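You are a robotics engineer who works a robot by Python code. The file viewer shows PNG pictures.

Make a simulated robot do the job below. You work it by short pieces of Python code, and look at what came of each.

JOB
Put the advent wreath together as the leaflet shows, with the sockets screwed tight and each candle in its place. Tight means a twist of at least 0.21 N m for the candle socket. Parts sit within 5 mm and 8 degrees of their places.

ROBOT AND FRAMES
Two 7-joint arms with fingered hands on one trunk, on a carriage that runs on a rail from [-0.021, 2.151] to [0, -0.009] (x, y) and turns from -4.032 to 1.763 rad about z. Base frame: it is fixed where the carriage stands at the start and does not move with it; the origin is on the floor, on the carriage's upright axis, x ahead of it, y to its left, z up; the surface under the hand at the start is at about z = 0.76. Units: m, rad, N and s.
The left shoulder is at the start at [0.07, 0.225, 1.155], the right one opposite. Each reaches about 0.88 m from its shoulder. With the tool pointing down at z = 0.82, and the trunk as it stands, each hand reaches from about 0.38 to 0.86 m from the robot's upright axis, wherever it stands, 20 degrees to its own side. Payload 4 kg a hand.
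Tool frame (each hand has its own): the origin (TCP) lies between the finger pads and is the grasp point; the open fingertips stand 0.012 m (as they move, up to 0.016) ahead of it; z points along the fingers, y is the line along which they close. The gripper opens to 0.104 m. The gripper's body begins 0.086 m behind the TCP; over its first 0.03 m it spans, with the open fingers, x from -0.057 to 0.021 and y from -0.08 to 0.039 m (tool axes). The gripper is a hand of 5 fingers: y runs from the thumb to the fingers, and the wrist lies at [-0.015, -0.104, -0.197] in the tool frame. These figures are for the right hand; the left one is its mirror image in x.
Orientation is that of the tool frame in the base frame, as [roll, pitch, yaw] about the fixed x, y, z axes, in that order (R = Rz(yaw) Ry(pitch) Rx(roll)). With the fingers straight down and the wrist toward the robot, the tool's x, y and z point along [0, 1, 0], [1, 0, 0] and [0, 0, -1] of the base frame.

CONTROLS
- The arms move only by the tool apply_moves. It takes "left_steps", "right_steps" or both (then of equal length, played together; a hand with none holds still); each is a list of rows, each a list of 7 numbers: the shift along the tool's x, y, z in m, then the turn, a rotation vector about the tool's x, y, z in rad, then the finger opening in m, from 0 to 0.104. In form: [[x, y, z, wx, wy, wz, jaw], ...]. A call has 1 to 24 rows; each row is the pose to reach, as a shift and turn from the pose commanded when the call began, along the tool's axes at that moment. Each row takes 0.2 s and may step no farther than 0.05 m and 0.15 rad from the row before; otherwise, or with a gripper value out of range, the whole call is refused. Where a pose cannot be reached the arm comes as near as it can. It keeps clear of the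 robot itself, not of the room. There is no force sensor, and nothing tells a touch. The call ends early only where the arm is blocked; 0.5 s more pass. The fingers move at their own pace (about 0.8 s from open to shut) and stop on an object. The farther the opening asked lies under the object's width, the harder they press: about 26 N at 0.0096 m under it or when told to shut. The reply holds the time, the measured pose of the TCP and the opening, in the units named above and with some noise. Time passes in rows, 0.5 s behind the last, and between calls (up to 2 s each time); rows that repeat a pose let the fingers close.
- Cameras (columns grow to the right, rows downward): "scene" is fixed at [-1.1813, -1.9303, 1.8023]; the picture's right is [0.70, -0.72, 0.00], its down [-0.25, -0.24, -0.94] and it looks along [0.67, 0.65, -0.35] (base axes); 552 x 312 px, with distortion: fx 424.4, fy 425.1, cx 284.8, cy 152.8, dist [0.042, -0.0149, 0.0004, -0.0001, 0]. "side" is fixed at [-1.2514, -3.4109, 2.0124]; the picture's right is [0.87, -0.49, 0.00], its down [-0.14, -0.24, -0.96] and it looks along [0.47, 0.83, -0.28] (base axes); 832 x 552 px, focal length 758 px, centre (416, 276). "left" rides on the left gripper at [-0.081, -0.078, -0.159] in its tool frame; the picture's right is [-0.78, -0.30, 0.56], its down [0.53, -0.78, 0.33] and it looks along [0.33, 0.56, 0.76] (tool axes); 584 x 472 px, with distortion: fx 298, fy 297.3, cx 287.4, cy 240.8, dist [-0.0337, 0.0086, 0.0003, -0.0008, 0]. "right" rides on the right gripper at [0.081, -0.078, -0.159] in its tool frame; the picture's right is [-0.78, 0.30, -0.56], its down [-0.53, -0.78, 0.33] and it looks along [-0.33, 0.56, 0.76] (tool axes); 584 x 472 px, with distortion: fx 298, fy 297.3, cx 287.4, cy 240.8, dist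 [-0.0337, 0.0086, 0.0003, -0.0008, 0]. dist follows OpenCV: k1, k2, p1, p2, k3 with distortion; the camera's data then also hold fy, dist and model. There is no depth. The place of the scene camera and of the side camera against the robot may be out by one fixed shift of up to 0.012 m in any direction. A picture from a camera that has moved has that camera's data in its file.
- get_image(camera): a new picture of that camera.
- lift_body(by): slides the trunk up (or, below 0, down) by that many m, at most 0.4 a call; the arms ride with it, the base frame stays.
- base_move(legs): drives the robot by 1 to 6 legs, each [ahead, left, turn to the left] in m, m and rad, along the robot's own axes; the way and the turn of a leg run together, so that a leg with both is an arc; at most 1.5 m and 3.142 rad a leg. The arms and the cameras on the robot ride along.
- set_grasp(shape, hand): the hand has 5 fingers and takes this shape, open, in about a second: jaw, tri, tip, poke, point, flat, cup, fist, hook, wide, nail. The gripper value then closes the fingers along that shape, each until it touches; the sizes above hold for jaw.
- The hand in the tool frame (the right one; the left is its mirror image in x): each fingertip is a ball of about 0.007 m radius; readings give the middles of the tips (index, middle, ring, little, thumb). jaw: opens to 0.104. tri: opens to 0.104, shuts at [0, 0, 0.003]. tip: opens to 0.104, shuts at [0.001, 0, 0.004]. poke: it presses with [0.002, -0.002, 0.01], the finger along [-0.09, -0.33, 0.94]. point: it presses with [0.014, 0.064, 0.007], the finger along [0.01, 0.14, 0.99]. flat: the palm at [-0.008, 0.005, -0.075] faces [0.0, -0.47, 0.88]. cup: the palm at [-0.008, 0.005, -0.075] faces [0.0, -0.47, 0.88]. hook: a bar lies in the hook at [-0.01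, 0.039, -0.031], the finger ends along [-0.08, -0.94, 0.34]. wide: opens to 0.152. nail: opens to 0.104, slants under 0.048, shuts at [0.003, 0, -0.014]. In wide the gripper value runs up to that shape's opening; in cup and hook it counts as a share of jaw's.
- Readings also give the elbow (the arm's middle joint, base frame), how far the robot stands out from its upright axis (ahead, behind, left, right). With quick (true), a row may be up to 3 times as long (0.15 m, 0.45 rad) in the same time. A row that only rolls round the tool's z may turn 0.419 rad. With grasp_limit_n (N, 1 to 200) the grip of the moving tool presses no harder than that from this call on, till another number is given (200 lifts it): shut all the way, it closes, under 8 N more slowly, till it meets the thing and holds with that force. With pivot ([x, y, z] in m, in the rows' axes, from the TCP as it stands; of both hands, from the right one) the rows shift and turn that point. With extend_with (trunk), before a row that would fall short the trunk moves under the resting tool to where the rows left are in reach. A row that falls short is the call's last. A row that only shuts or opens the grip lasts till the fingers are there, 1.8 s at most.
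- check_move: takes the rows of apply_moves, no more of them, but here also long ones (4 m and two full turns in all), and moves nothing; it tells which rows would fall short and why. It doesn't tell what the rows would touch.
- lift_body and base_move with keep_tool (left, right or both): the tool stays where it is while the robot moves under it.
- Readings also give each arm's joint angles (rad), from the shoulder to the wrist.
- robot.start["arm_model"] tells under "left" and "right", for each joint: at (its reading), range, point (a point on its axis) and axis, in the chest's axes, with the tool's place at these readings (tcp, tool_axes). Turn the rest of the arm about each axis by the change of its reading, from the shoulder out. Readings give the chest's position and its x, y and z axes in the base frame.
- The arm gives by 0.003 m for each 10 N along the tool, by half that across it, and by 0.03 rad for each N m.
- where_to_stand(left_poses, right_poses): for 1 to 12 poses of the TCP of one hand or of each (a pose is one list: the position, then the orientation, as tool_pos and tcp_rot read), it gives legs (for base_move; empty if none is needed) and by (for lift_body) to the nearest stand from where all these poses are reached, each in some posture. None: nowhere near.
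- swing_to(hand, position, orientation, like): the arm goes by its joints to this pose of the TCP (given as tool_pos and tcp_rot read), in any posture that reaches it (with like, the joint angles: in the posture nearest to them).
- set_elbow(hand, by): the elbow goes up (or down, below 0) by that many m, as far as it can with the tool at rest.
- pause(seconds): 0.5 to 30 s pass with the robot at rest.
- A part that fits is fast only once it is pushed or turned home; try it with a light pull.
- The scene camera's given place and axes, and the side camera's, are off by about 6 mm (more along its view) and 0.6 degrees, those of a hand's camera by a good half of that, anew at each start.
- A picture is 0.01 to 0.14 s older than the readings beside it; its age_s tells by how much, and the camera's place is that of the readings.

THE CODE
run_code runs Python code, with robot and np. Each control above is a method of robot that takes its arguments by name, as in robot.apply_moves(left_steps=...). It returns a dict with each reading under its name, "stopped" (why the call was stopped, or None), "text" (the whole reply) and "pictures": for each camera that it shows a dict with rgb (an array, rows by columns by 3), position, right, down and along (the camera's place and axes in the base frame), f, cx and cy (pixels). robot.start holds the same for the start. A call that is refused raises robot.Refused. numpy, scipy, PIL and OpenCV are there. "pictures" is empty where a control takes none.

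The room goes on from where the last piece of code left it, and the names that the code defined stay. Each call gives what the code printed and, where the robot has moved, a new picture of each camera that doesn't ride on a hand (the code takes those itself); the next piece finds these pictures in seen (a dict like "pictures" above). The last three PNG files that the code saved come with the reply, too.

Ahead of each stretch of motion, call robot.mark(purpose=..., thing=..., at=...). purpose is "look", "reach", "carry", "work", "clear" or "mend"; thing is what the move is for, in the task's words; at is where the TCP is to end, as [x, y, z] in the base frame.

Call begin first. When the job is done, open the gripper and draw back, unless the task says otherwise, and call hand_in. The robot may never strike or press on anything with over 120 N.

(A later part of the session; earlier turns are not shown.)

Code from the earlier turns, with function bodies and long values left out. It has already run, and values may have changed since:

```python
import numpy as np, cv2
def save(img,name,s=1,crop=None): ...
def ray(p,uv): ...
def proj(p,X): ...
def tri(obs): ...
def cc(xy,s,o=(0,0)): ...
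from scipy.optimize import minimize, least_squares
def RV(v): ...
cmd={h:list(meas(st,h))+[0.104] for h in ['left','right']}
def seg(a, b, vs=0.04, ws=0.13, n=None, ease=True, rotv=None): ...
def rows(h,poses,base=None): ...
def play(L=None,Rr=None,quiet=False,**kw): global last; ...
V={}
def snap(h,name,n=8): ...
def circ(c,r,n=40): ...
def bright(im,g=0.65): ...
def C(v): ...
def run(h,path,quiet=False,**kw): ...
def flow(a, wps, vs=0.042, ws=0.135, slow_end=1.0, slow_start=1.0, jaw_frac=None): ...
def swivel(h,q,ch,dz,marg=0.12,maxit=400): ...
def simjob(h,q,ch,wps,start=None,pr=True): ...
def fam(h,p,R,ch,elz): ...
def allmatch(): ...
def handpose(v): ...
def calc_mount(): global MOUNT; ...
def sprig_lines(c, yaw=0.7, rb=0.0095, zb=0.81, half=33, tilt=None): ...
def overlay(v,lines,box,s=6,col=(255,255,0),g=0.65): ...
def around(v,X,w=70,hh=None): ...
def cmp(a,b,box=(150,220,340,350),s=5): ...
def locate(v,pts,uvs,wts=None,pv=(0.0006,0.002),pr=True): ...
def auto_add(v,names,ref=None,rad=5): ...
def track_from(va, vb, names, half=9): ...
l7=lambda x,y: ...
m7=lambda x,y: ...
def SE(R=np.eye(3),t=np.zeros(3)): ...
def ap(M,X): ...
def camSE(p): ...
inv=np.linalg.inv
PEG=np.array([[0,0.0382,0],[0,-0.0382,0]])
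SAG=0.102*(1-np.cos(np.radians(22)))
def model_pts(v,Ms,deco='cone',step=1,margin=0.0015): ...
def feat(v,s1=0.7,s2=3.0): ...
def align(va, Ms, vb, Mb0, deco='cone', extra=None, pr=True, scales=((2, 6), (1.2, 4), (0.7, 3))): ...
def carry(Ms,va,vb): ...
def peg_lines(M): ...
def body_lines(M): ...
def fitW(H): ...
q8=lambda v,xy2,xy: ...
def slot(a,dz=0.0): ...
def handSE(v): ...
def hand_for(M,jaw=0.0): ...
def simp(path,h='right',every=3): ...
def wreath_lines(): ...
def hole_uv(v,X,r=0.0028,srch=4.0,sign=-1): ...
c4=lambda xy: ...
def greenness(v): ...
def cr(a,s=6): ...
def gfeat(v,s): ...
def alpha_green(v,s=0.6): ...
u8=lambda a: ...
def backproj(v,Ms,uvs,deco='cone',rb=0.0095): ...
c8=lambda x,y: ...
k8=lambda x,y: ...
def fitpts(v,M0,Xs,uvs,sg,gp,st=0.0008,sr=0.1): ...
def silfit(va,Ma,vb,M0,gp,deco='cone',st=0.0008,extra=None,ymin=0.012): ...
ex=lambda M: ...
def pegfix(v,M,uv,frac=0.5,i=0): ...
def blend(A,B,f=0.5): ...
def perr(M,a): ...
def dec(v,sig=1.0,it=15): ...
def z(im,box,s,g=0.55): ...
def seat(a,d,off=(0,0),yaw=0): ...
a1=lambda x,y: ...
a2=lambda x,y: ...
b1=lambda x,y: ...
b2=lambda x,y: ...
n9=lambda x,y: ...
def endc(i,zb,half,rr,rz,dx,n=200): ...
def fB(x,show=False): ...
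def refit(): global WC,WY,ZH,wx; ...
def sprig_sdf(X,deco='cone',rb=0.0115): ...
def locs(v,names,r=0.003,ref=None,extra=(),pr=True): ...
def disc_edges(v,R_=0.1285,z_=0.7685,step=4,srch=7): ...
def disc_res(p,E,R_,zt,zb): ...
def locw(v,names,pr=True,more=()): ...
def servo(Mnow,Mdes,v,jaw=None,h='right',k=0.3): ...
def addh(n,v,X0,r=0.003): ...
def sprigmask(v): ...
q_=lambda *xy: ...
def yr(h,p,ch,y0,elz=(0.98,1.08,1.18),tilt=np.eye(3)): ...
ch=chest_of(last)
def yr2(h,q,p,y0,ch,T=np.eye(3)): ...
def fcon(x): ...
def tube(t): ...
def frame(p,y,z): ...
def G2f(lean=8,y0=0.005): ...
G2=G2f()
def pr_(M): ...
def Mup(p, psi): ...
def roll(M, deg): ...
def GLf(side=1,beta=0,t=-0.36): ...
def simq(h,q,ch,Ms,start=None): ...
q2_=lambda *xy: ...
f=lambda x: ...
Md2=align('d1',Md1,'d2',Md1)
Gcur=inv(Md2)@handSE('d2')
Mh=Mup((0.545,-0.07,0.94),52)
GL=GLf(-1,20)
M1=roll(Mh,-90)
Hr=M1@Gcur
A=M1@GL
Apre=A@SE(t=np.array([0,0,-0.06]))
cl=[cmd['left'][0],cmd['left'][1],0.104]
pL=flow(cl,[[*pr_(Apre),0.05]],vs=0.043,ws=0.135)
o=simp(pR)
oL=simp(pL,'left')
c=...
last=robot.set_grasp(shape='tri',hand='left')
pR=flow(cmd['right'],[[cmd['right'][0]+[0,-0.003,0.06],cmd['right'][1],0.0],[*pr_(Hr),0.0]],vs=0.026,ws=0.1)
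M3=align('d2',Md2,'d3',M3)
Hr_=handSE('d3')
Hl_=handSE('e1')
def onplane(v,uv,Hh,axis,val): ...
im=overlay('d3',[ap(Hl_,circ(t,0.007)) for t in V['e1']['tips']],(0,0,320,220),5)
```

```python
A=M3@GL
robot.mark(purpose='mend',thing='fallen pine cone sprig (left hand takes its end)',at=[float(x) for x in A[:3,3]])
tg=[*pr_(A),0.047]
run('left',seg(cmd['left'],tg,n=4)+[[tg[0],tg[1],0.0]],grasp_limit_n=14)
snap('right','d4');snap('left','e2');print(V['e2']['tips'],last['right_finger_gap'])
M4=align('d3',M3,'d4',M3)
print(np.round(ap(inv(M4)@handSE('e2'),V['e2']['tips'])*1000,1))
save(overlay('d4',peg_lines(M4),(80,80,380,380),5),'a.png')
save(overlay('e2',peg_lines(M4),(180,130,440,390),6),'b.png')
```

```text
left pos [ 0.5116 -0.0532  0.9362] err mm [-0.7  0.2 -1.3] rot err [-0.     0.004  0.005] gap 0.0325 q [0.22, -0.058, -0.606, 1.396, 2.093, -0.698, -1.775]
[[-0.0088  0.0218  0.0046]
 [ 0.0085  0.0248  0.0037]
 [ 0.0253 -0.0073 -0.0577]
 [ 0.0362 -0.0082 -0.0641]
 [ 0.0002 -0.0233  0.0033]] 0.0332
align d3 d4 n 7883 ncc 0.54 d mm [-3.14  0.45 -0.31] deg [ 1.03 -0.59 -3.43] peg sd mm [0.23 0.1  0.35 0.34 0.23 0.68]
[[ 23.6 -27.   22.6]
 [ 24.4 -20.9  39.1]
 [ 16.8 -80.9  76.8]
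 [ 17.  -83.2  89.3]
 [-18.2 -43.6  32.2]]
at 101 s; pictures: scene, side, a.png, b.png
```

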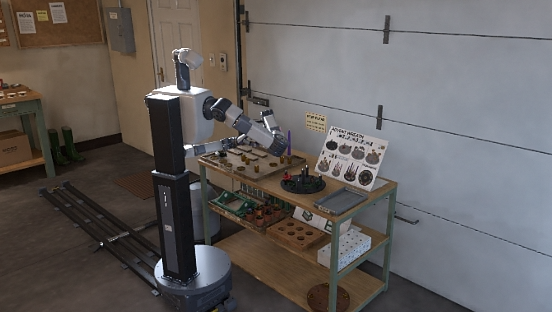

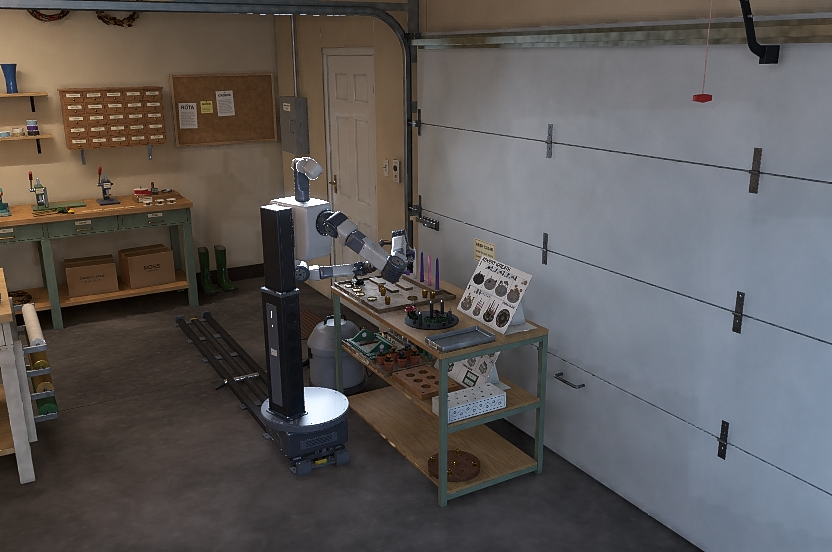

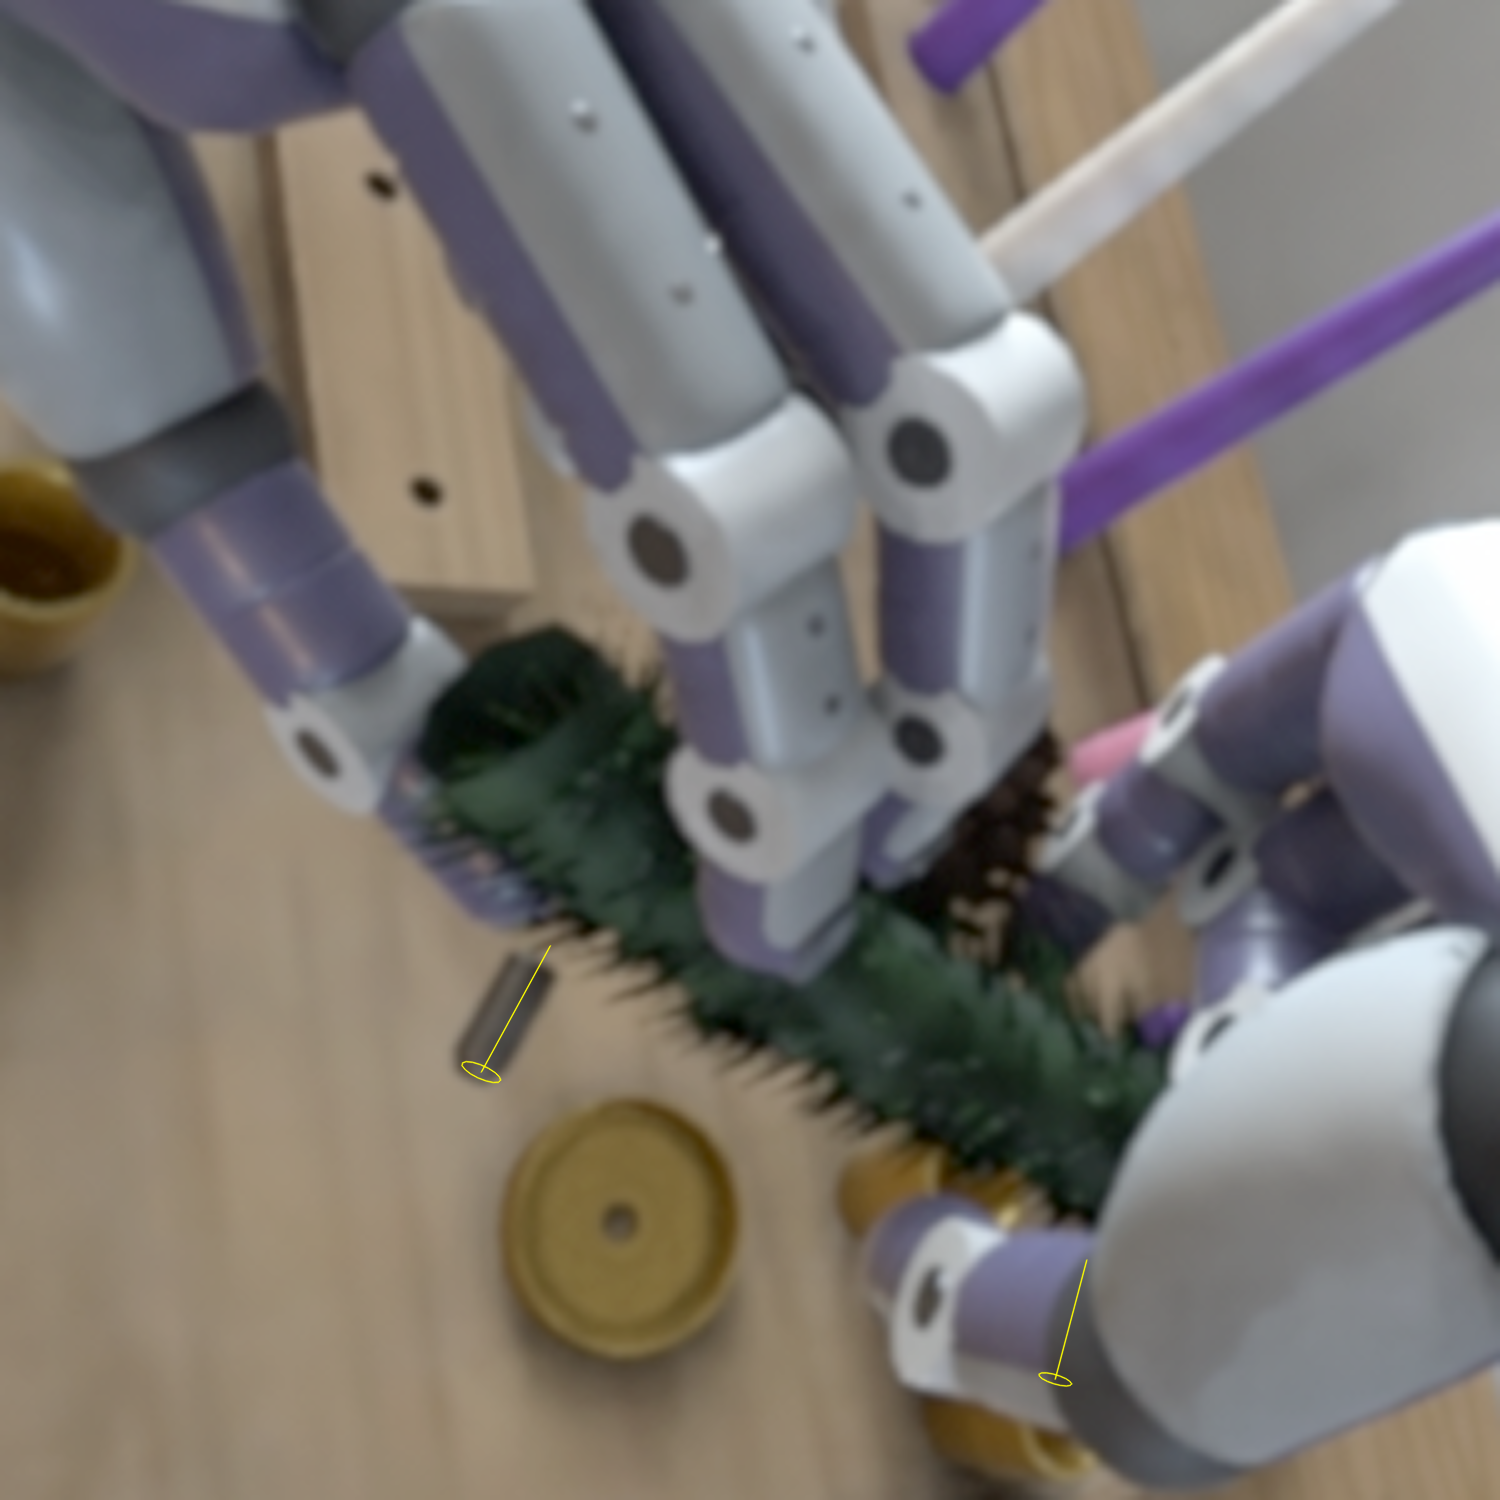

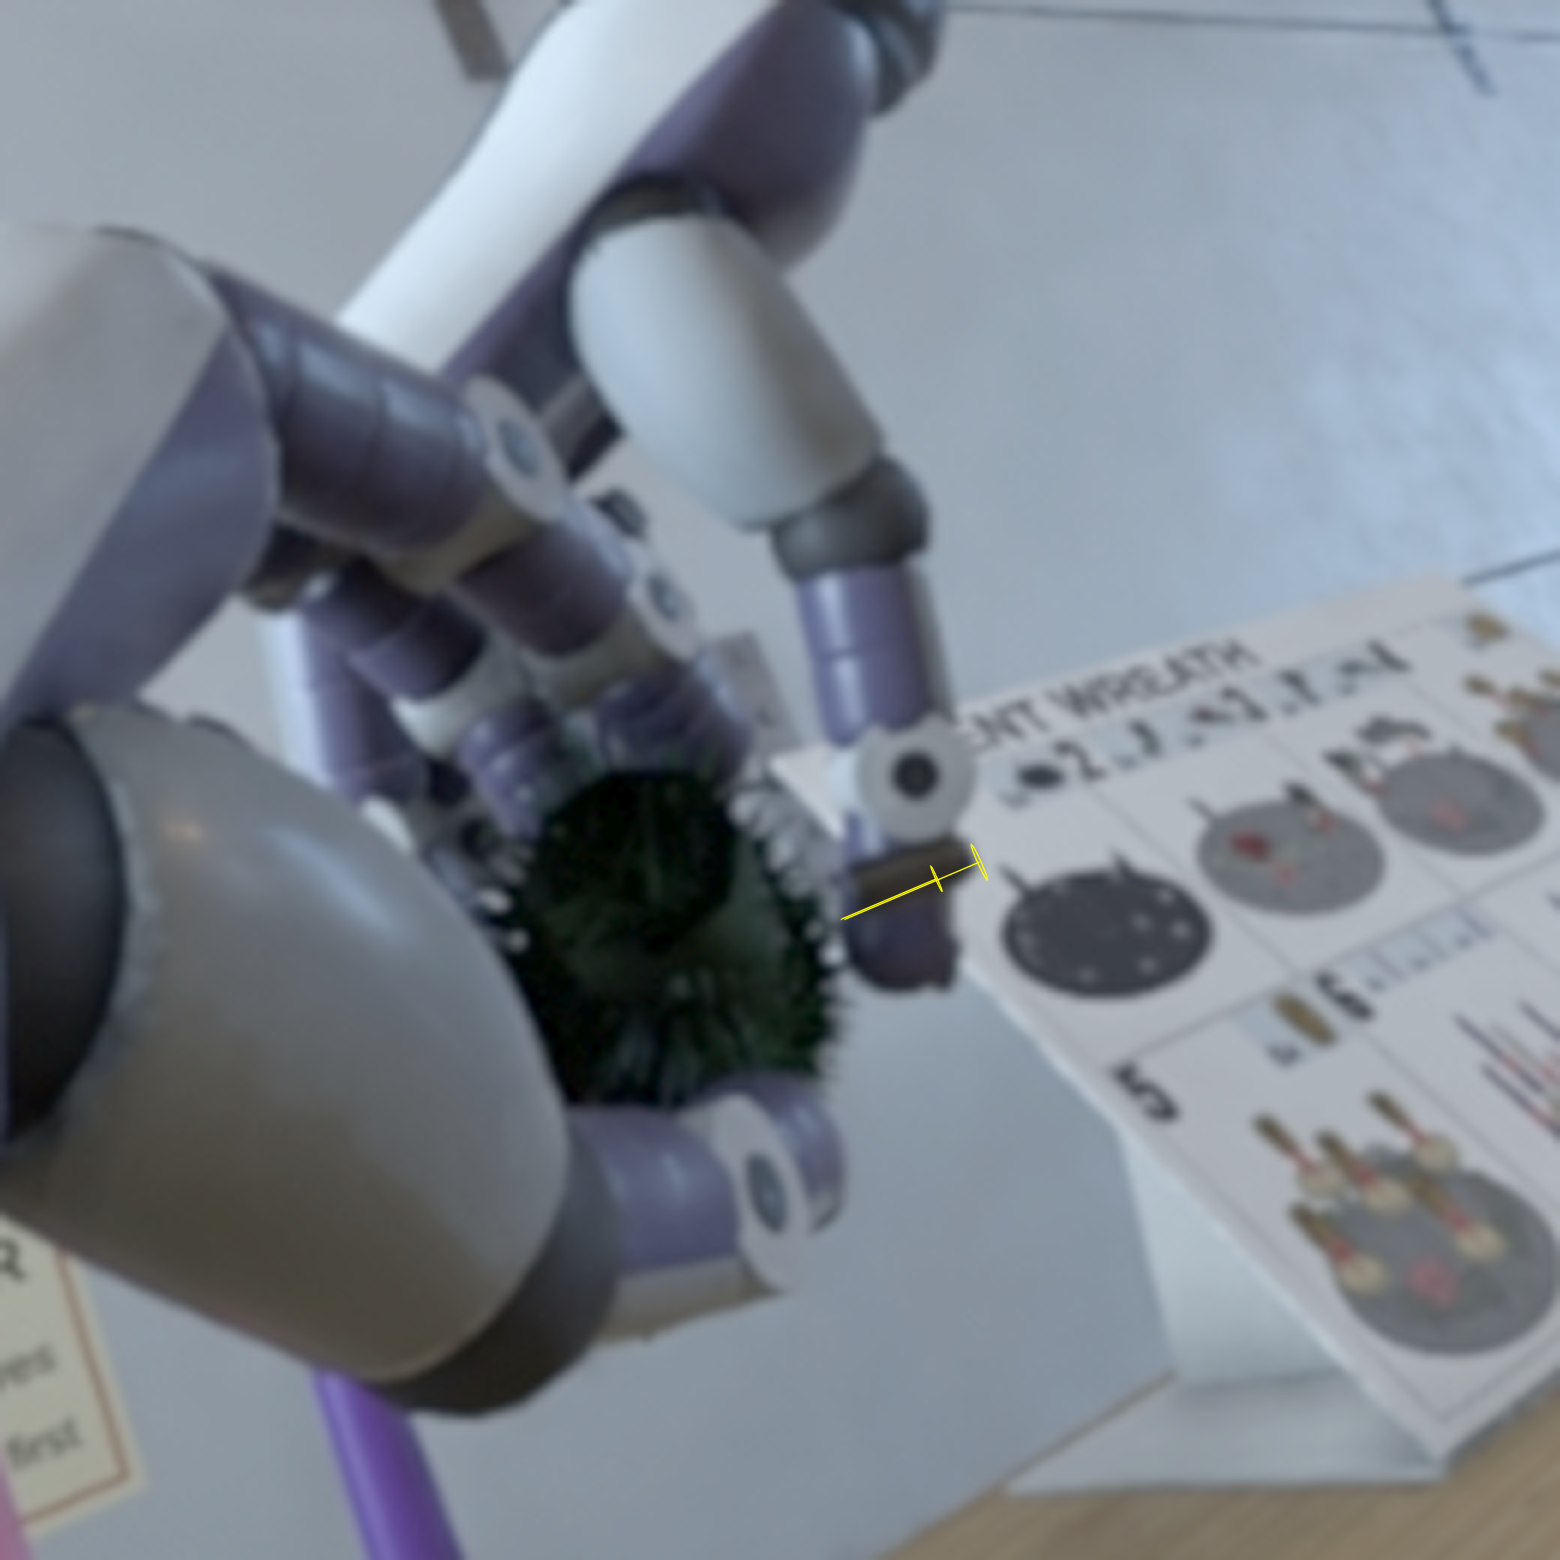

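```python
robot.mark(purpose='mend',thing='fallen pine cone sprig (turn it upright)',at=[0.545,-0.07,1.01])
c0=cmd['right'];up=[c0[0]-c0[1][:,2]*0.07,c0[1],0.06]
run('right',[[c0[0],c0[1],0.05]]+seg([c0[0],c0[1],0.05],up,n=3))
last=robot.set_grasp(shape='tri',hand='right');cmd['right'][2]=0.104
snap('right','d5');snap('left','e3');print(V['e3']['tips'],last['left_finger_gap'])
M5=align('d4',M4,'d5',M4)
save(overlay('d5',peg_lines(M5),(80,80,380,380),5),'a.png')
save(overlay('e3',peg_lines(M5),(180,130,440,390),6),'b.png')
```

```text
right pos [ 0.5489 -0.0818  1.0028] err mm [-1.   0.3 -1. ] rot err [0.002 0.002 0.004] gap 0.0593 q [0.55, 0.958, -0.454, 2.178, 0.967, -1.363, 0.154]
[[-0.0088  0.0218  0.0046]
 [ 0.0092  0.0241  0.0032]
 [ 0.0251 -0.0047 -0.0647]
 [ 0.0372 -0.0061 -0.0698]
 [-0.0004 -0.0238  0.003 ]] 0.0308
align d4 d5 n 7873 ncc 0.48 d mm [-3.12  0.41  1.26] deg [-0.5  -4.72 -1.11] peg sd mm [0.4  0.16 0.8  0.52 0.26 1.38]
at 104 s; pictures: scene, side, a.png, b.png
```

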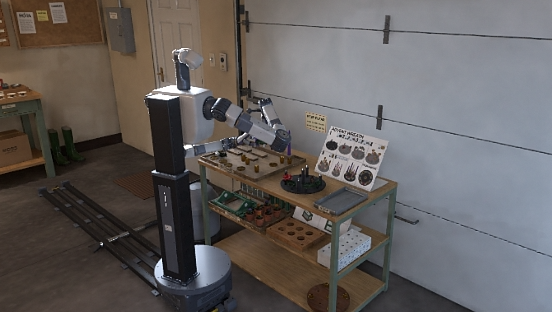

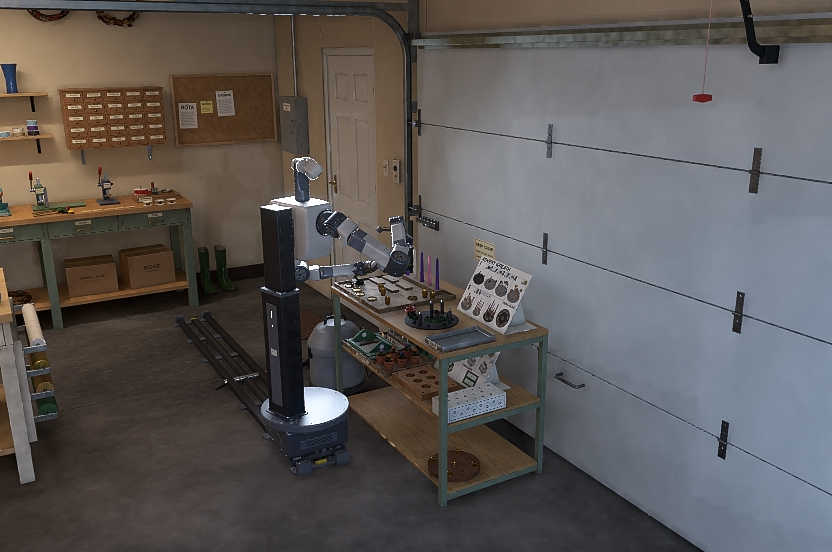

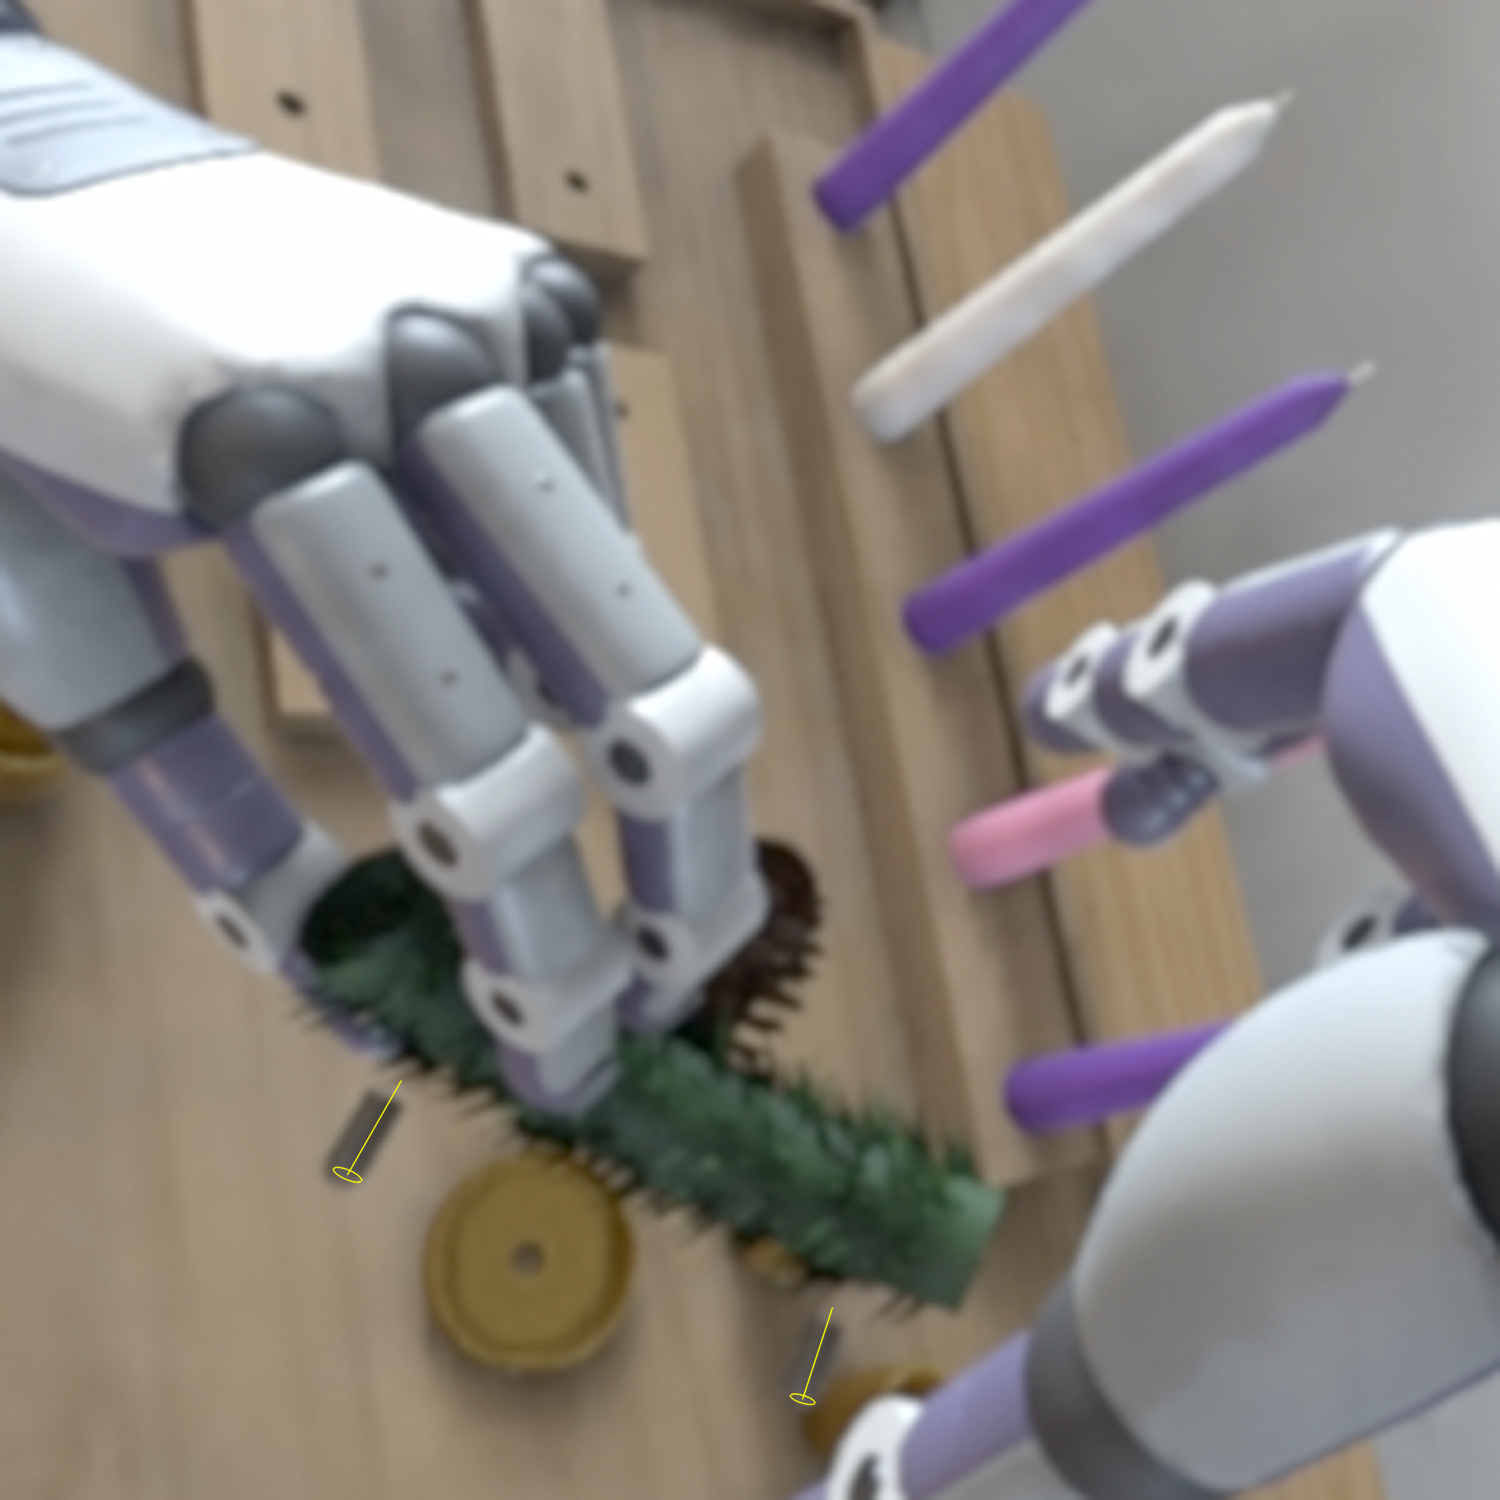

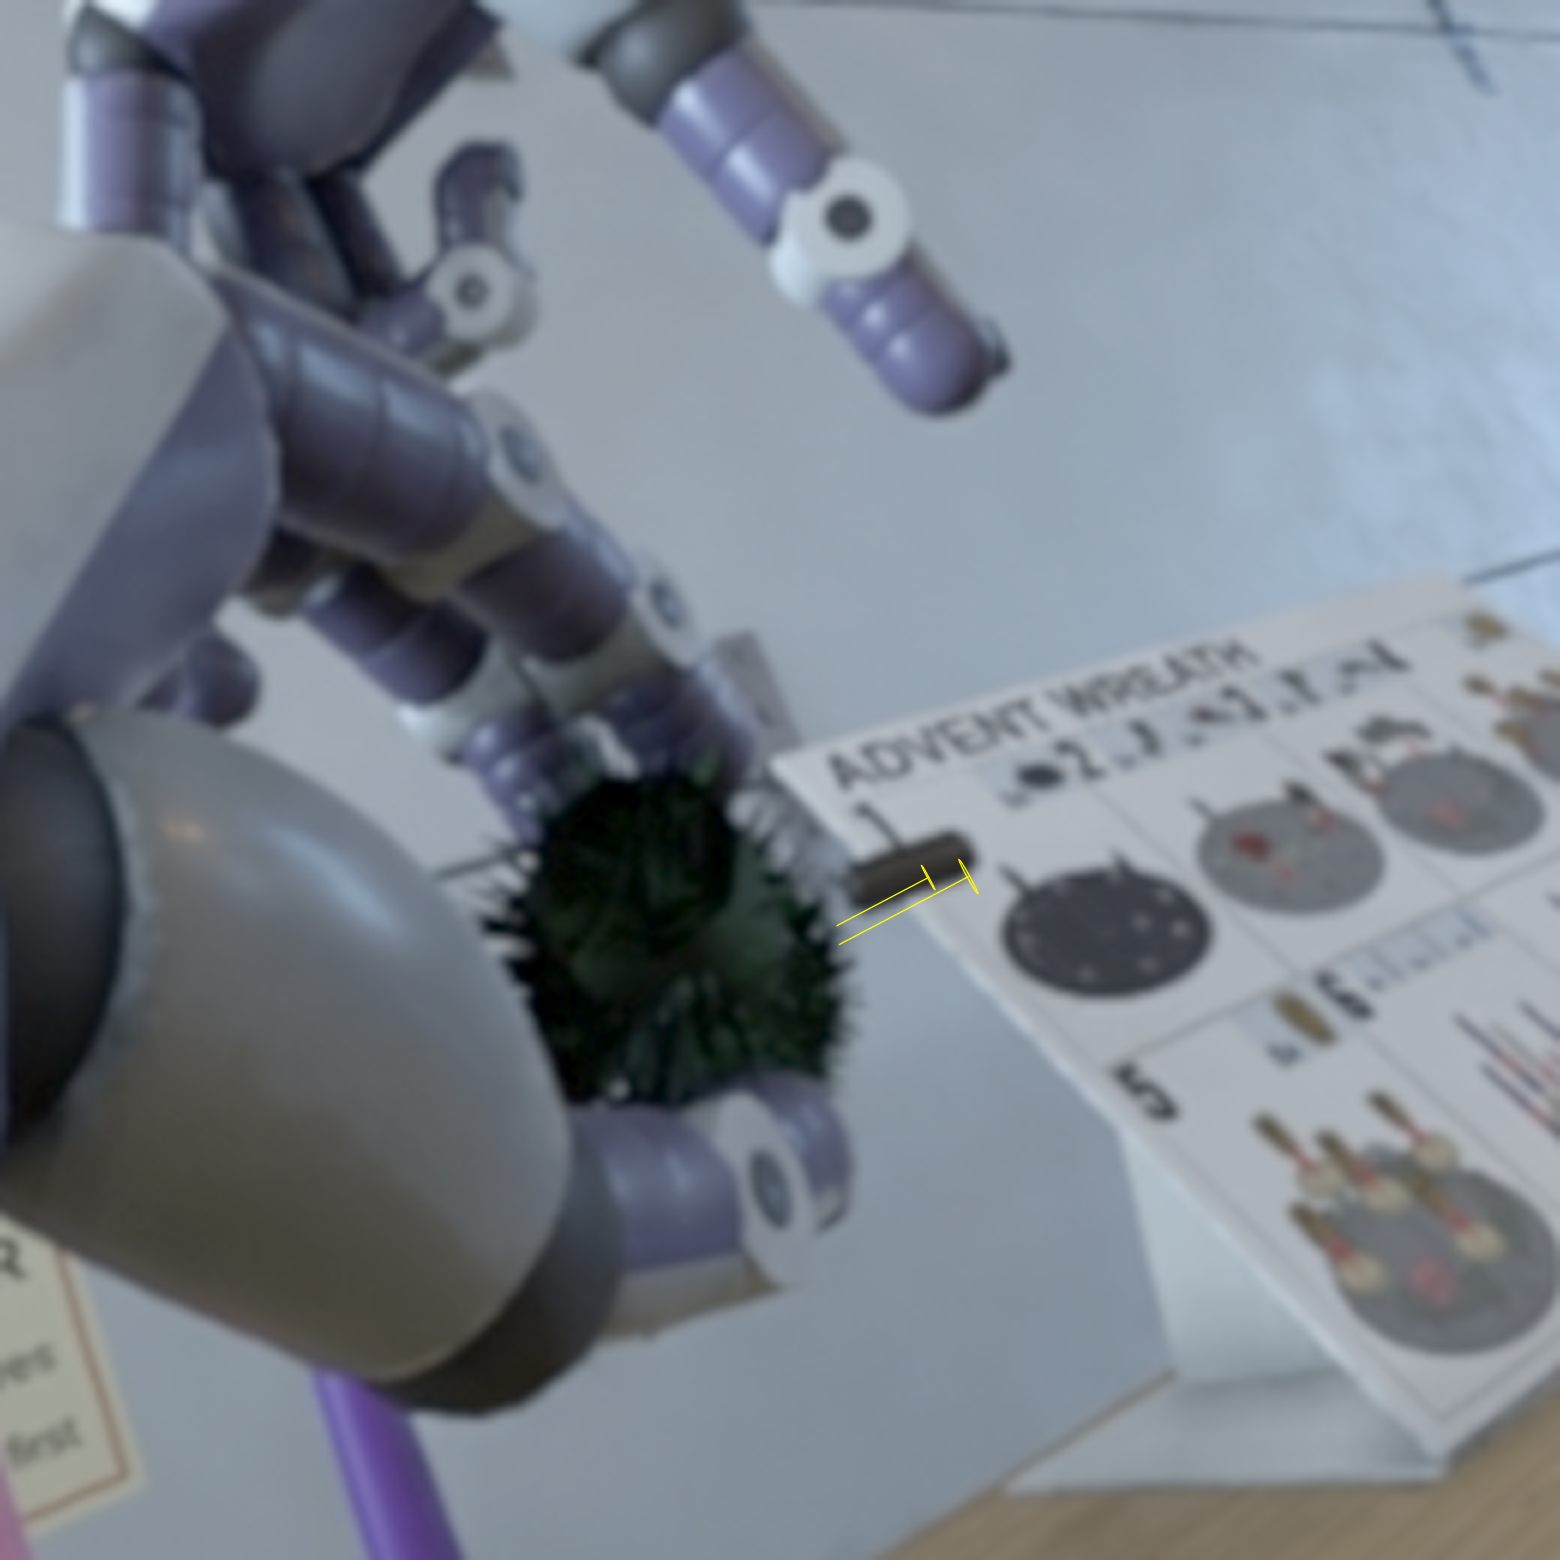

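```python
def fitpeg(obs,M0,ps=0.003,pr_s=0.06,pr=True,L=0.0126):
    cen=np.array([0,0,0.03])
    pose=lambda x:M0@SE(np.eye(3),cen+x[:3])@SE(RV(x[3:]))@SE(np.eye(3),-cen)
    def f(x):
        M=pose(x);e=[]
        for v,uv,i,top,s in obs: e+=list((proj(C(v),ap(M,PEG[i]+[0,0,L*top]))[0]-uv)/s)
        return np.r_[e,x[:3]/ps,x[3:]/pr_s]
    o=least_squares(f,np.zeros(6),x_scale=[1e-3]*3+[1e-2]*3)
    if pr: print('fitpeg d',np.round(o.x[:3]*1e3,1),np.round(np.degrees(o.x[3:]),1),'res',np.round(o.fun[:-6],1))
    return pose(o.x)
a5=lambda *xy:cc(xy,5,(80,80));a6=lambda *xy:cc(xy,6,(180,130))
M5=fitpeg([('d5',a5(342,1176),1,0,.5),('d5',a5(388,1098),1,1,.7),('d5',a5(803,1398),0,0,.7),('d5',a5(828,1322),0,1,.7),('e3',a6(965,852),1,0,1.5),('e3',a6(858,892),1,1,1.5),('e3',a6(915,870),0,0,3)],M4)
GLc=inv(M5)@handSE('e3');print(np.round(ap(GLc,V['e3']['tips'])*1000,1))
def G2f(lean=8,y0=0.007):
    a=np.radians(lean);return frame([-SAG,y0,0.033],[-np.cos(a),0,np.sin(a)],[-np.sin(a),0,-np.cos(a)])
G2=G2f()
B=Mh@GLc;pre=Mh@G2@SE(t=np.array([0,0,-0.065]))
pL=seg(cmd['left'],[*pr_(B),0.0],ws=0.14);pR=seg(cmd['right'],[*pr_(pre),0.054],n=8)
print(len(pL));o=simp(pL,'left')
play(L=pL,Rr=pR,grasp_limit_n=14)
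snap('right','d6');snap('left','e4');print(V['e4']['tips'],last['left_finger_gap'])
M6=handSE('e4')@inv(GLc)
save(overlay('d6',peg_lines(M6)+body_lines(M6),(80,130,380,430),5),'a.png')
save(overlay('e4',peg_lines(M6),(0,0,584,472),3),'b.png')
```

```text
fitpeg d [ 1.1 -0.8  0.5] [ 0.2 -1.4 -0.3] res [-0.   0.6  0.3 -0.9 -0.3  0.4  0.3 -0.5  0.5 -0.5 -0.1  0.7  0.6 -0.2]
[[ 22.3 -26.   21.7]
 [ 23.  -20.3  39. ]
 [ 22.3 -84.7  78.3]
 [ 21.8 -85.7  91.5]
 [-19.4 -43.5  31.9]]
15
0 [ 0.24 -0.05 -0.62  1.4   2.07 -0.7  -1.79] [0.1  0.24 0.91] 0.0002 m 0.35
3 [ 0.29  0.02 -0.7   1.49  1.91 -0.63 -1.82] [0.11 0.26 0.91] 0.0000 m 0.42
6 [ 0.39  0.11 -0.85  1.6   1.62 -0.52 -1.76] [0.13 0.3  0.93] 0.0000 m 0.52
9 [ 0.47  0.16 -0.98  1.71  1.12 -0.49 -1.54] [0.14 0.32 0.94] 0.0000 m 0.56
12 [ 0.46  0.13 -1.    1.78  0.73 -0.61 -1.5 ] [0.14 0.31 0.94] 0.0000 m 0.53
14 [ 0.45  0.12 -1.02  1.8   0.6  -0.65 -1.51] [0.14 0.3  0.94] 0.0000 m 0.52
left pos [ 0.5108 -0.0543  0.9392] err mm [ 0.9  2.  -2.2] rot err [0.003 0.005 0.007] gap 0.0309 q [0.463, 0.124, -1.031, 1.801, 0.572, -0.649, -1.47]
right pos [ 0.5449 -0.0815  1.0065] err mm [-0.  -0.1  0.1] rot err [0.002 0.002 0.004] gap 0.0536 q [0.407, 1.018, -0.325, 2.161, 1.122, -1.173, 0.112]
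[[-0.0088  0.0218  0.0046]
 [ 0.0092  0.0241  0.0032]
 [ 0.0251 -0.0047 -0.0647]
 [ 0.0372 -0.0061 -0.0698]
 [-0.0004 -0.0238  0.003 ]] 0.0309
at 107 s; pictures: scene, side, a.png, b.png
```

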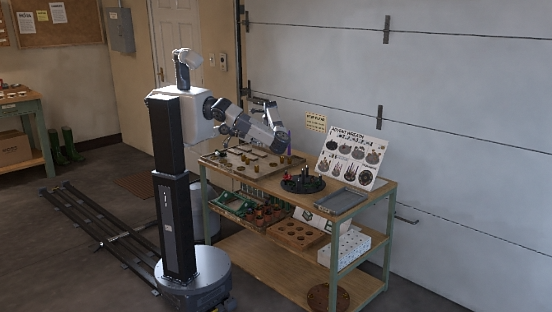

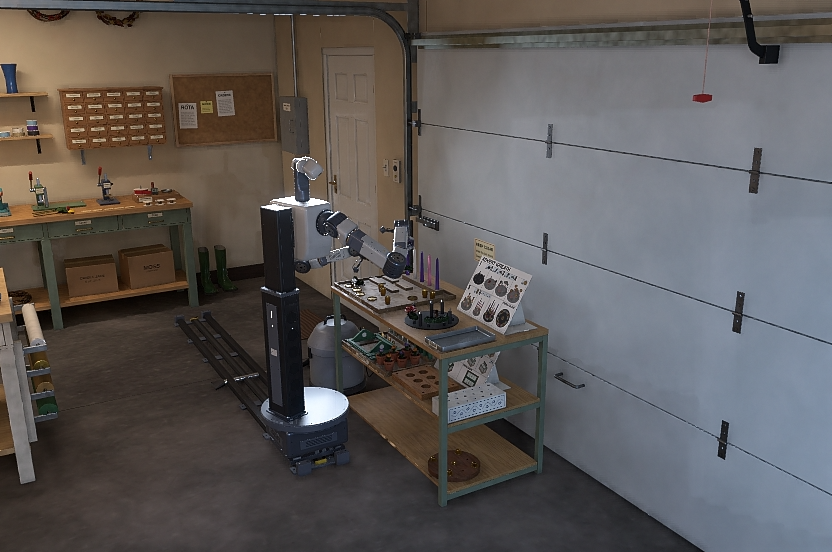

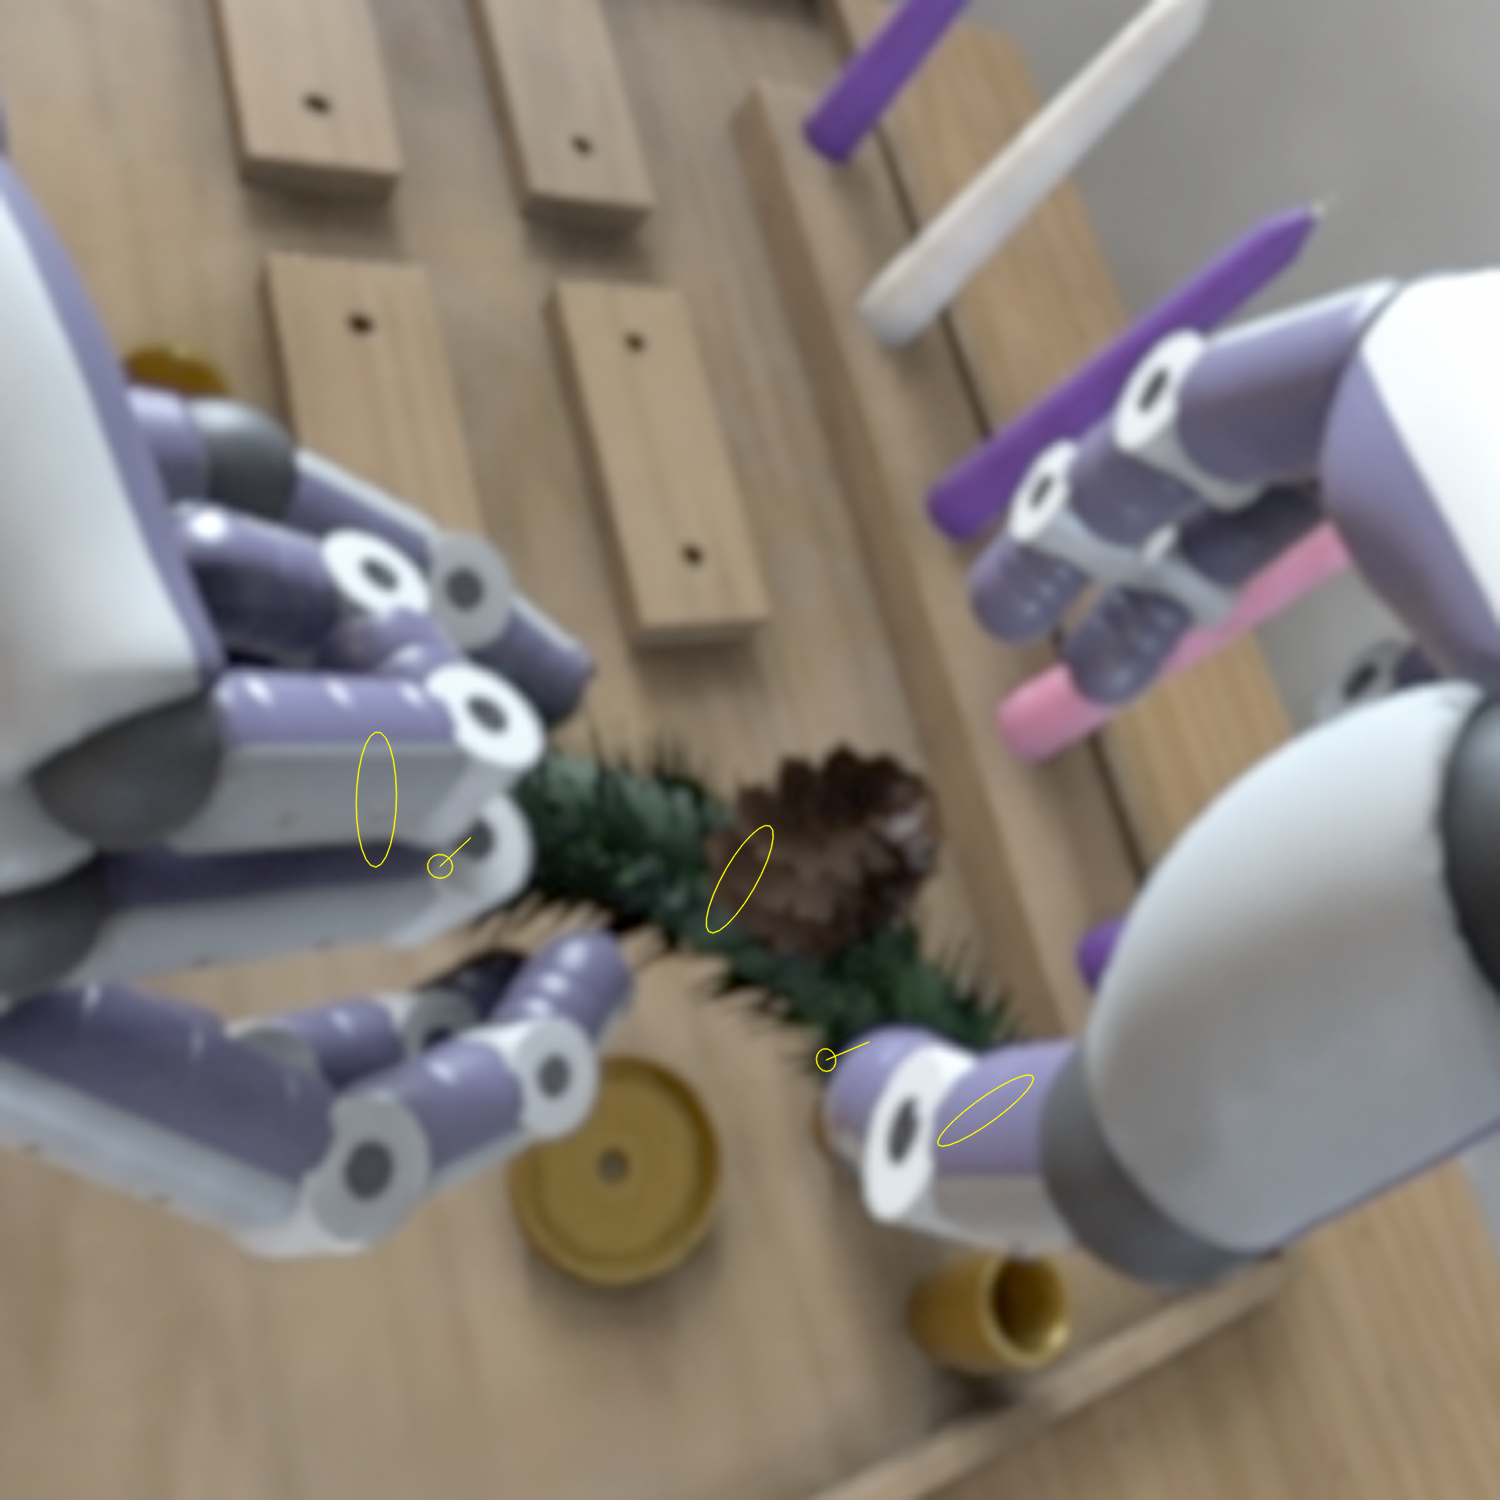

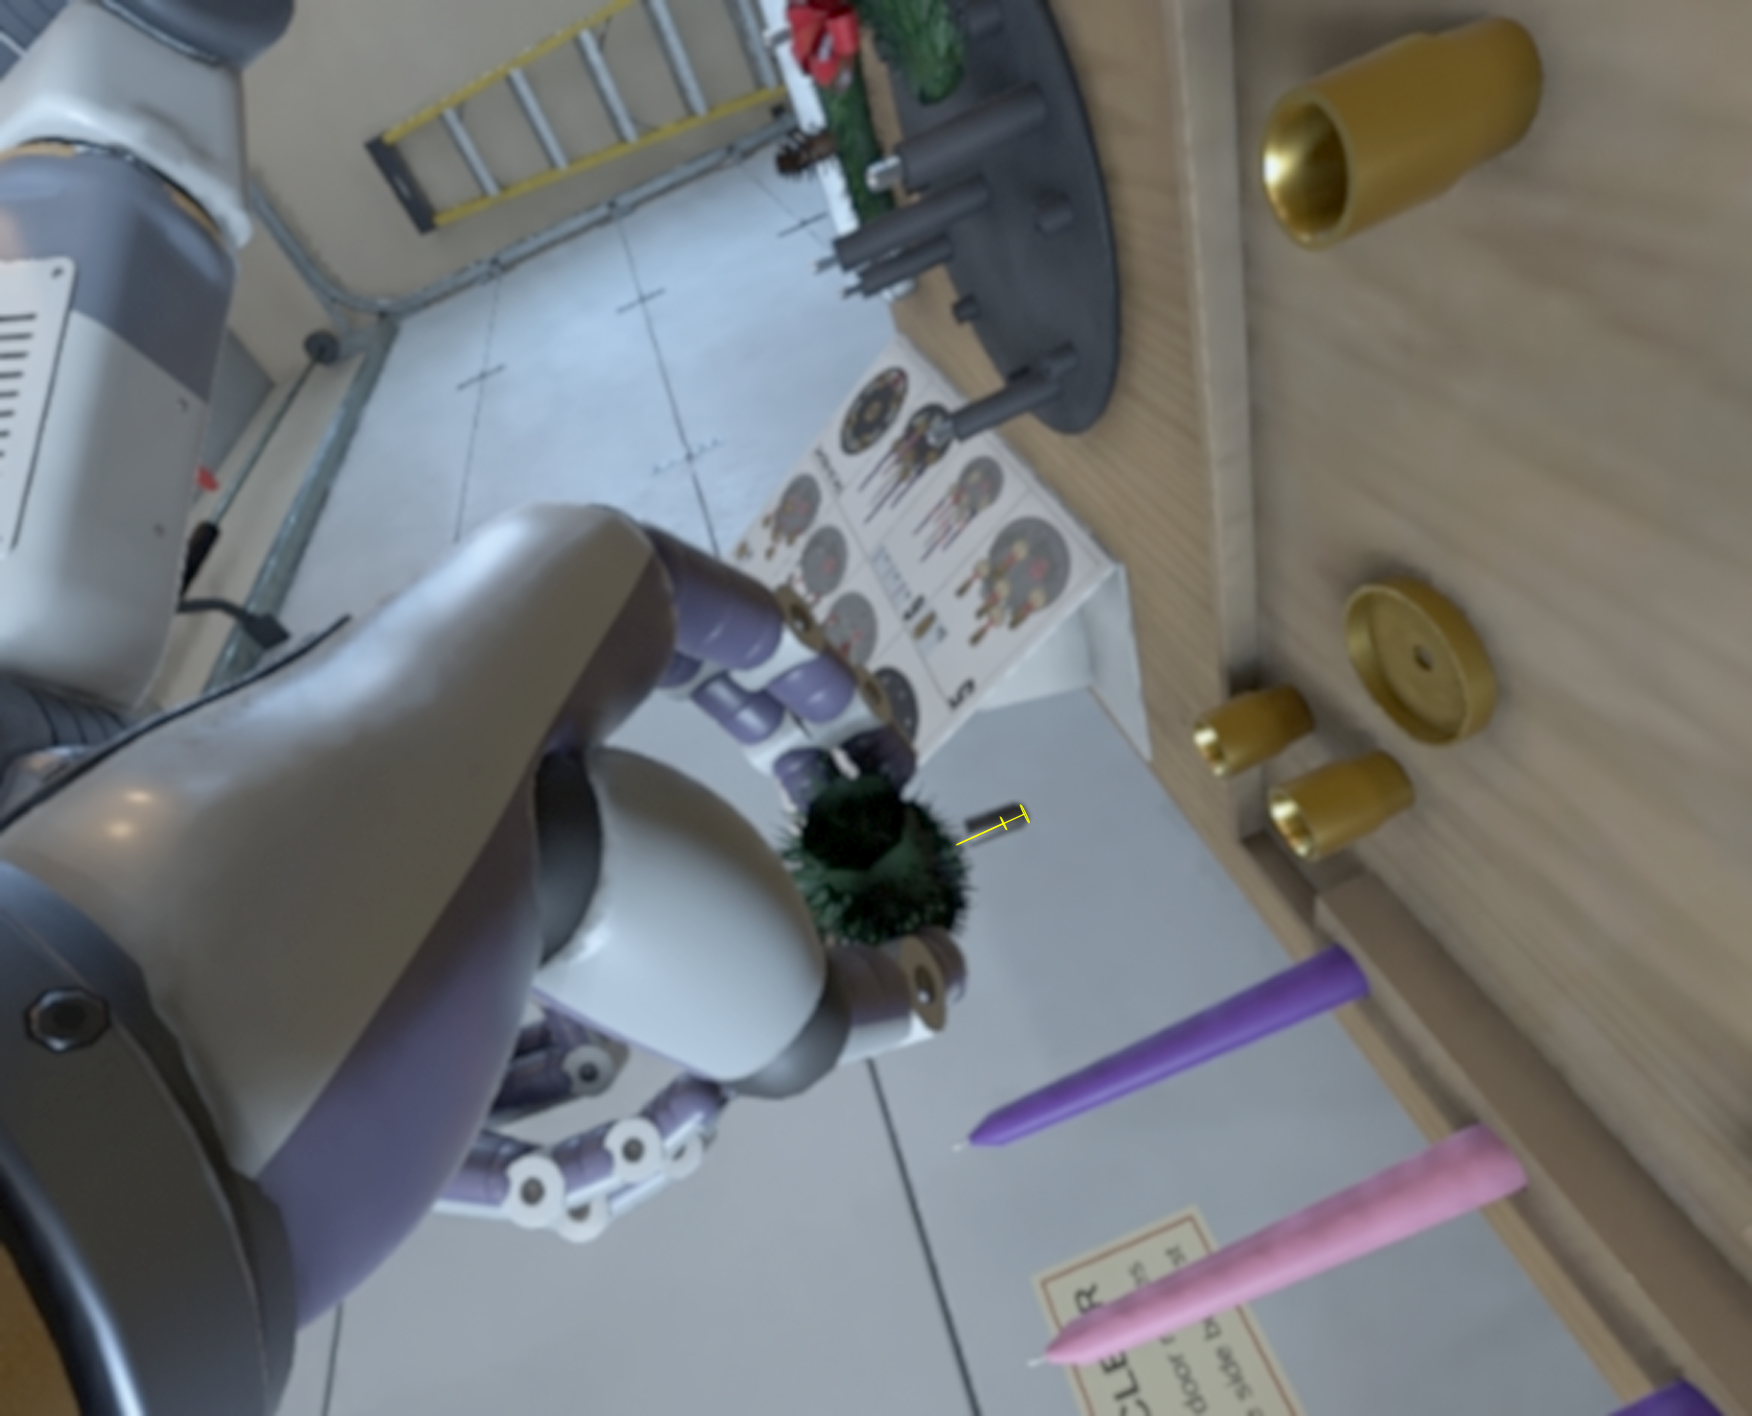

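```python
print((proj(C('d6'),ap(M6,[[-SAG,0,0.06],[-SAG,0,0.08]]))-[80,130]+.5)*5)
Hg=M6@G2
robot.mark(purpose='mend',thing='fallen pine cone sprig (take it from above)',at=[float(x) for x in Hg[:3,3]])
tg=[*pr_(Hg),0.054]
run('right',seg(cmd['right'],tg,n=4)+[[tg[0],tg[1],0.0]],grasp_limit_n=16)
snap('right','d7');snap('left','e5');print(V['d7']['tips'],last['left_finger_gap'])
M7=handSE('e5')@inv(GLc)
print(np.round(ap(inv(M7)@handSE('d7'),V['d7']['tips'])*1000,1))
save(overlay('d7',peg_lines(M7),(100,150,380,400),6),'a.png')
save(overlay('e5',peg_lines(M7),(180,130,440,390),6),'b.png')
```

```text
[[829.4675 820.8537]
 [901.5704 774.732 ]]
right pos [ 0.5507 -0.0719  0.942 ] err mm [-0.1 -0.2  0.2] rot err [-0.001  0.     0.005] gap 0.0312 q [0.318, 0.955, -0.393, 2.084, 1.016, -1.052, 0.049]
[[ 0.0086  0.0192  0.0035]
 [-0.0087  0.0184  0.0039]
 [-0.0251 -0.0064 -0.058 ]
 [-0.0354 -0.008  -0.0642]
 [-0.0004 -0.0271  0.0028]] 0.0309
[[-27.4  -1.4  32.4]
 [-26.7  15.9  31.9]
 [  6.5  32.5  89.7]
 [  8.9  42.8  95.6]
 [ 18.5   7.8  26.6]]
at 110 s; pictures: scene, side, a.png, b.png
```

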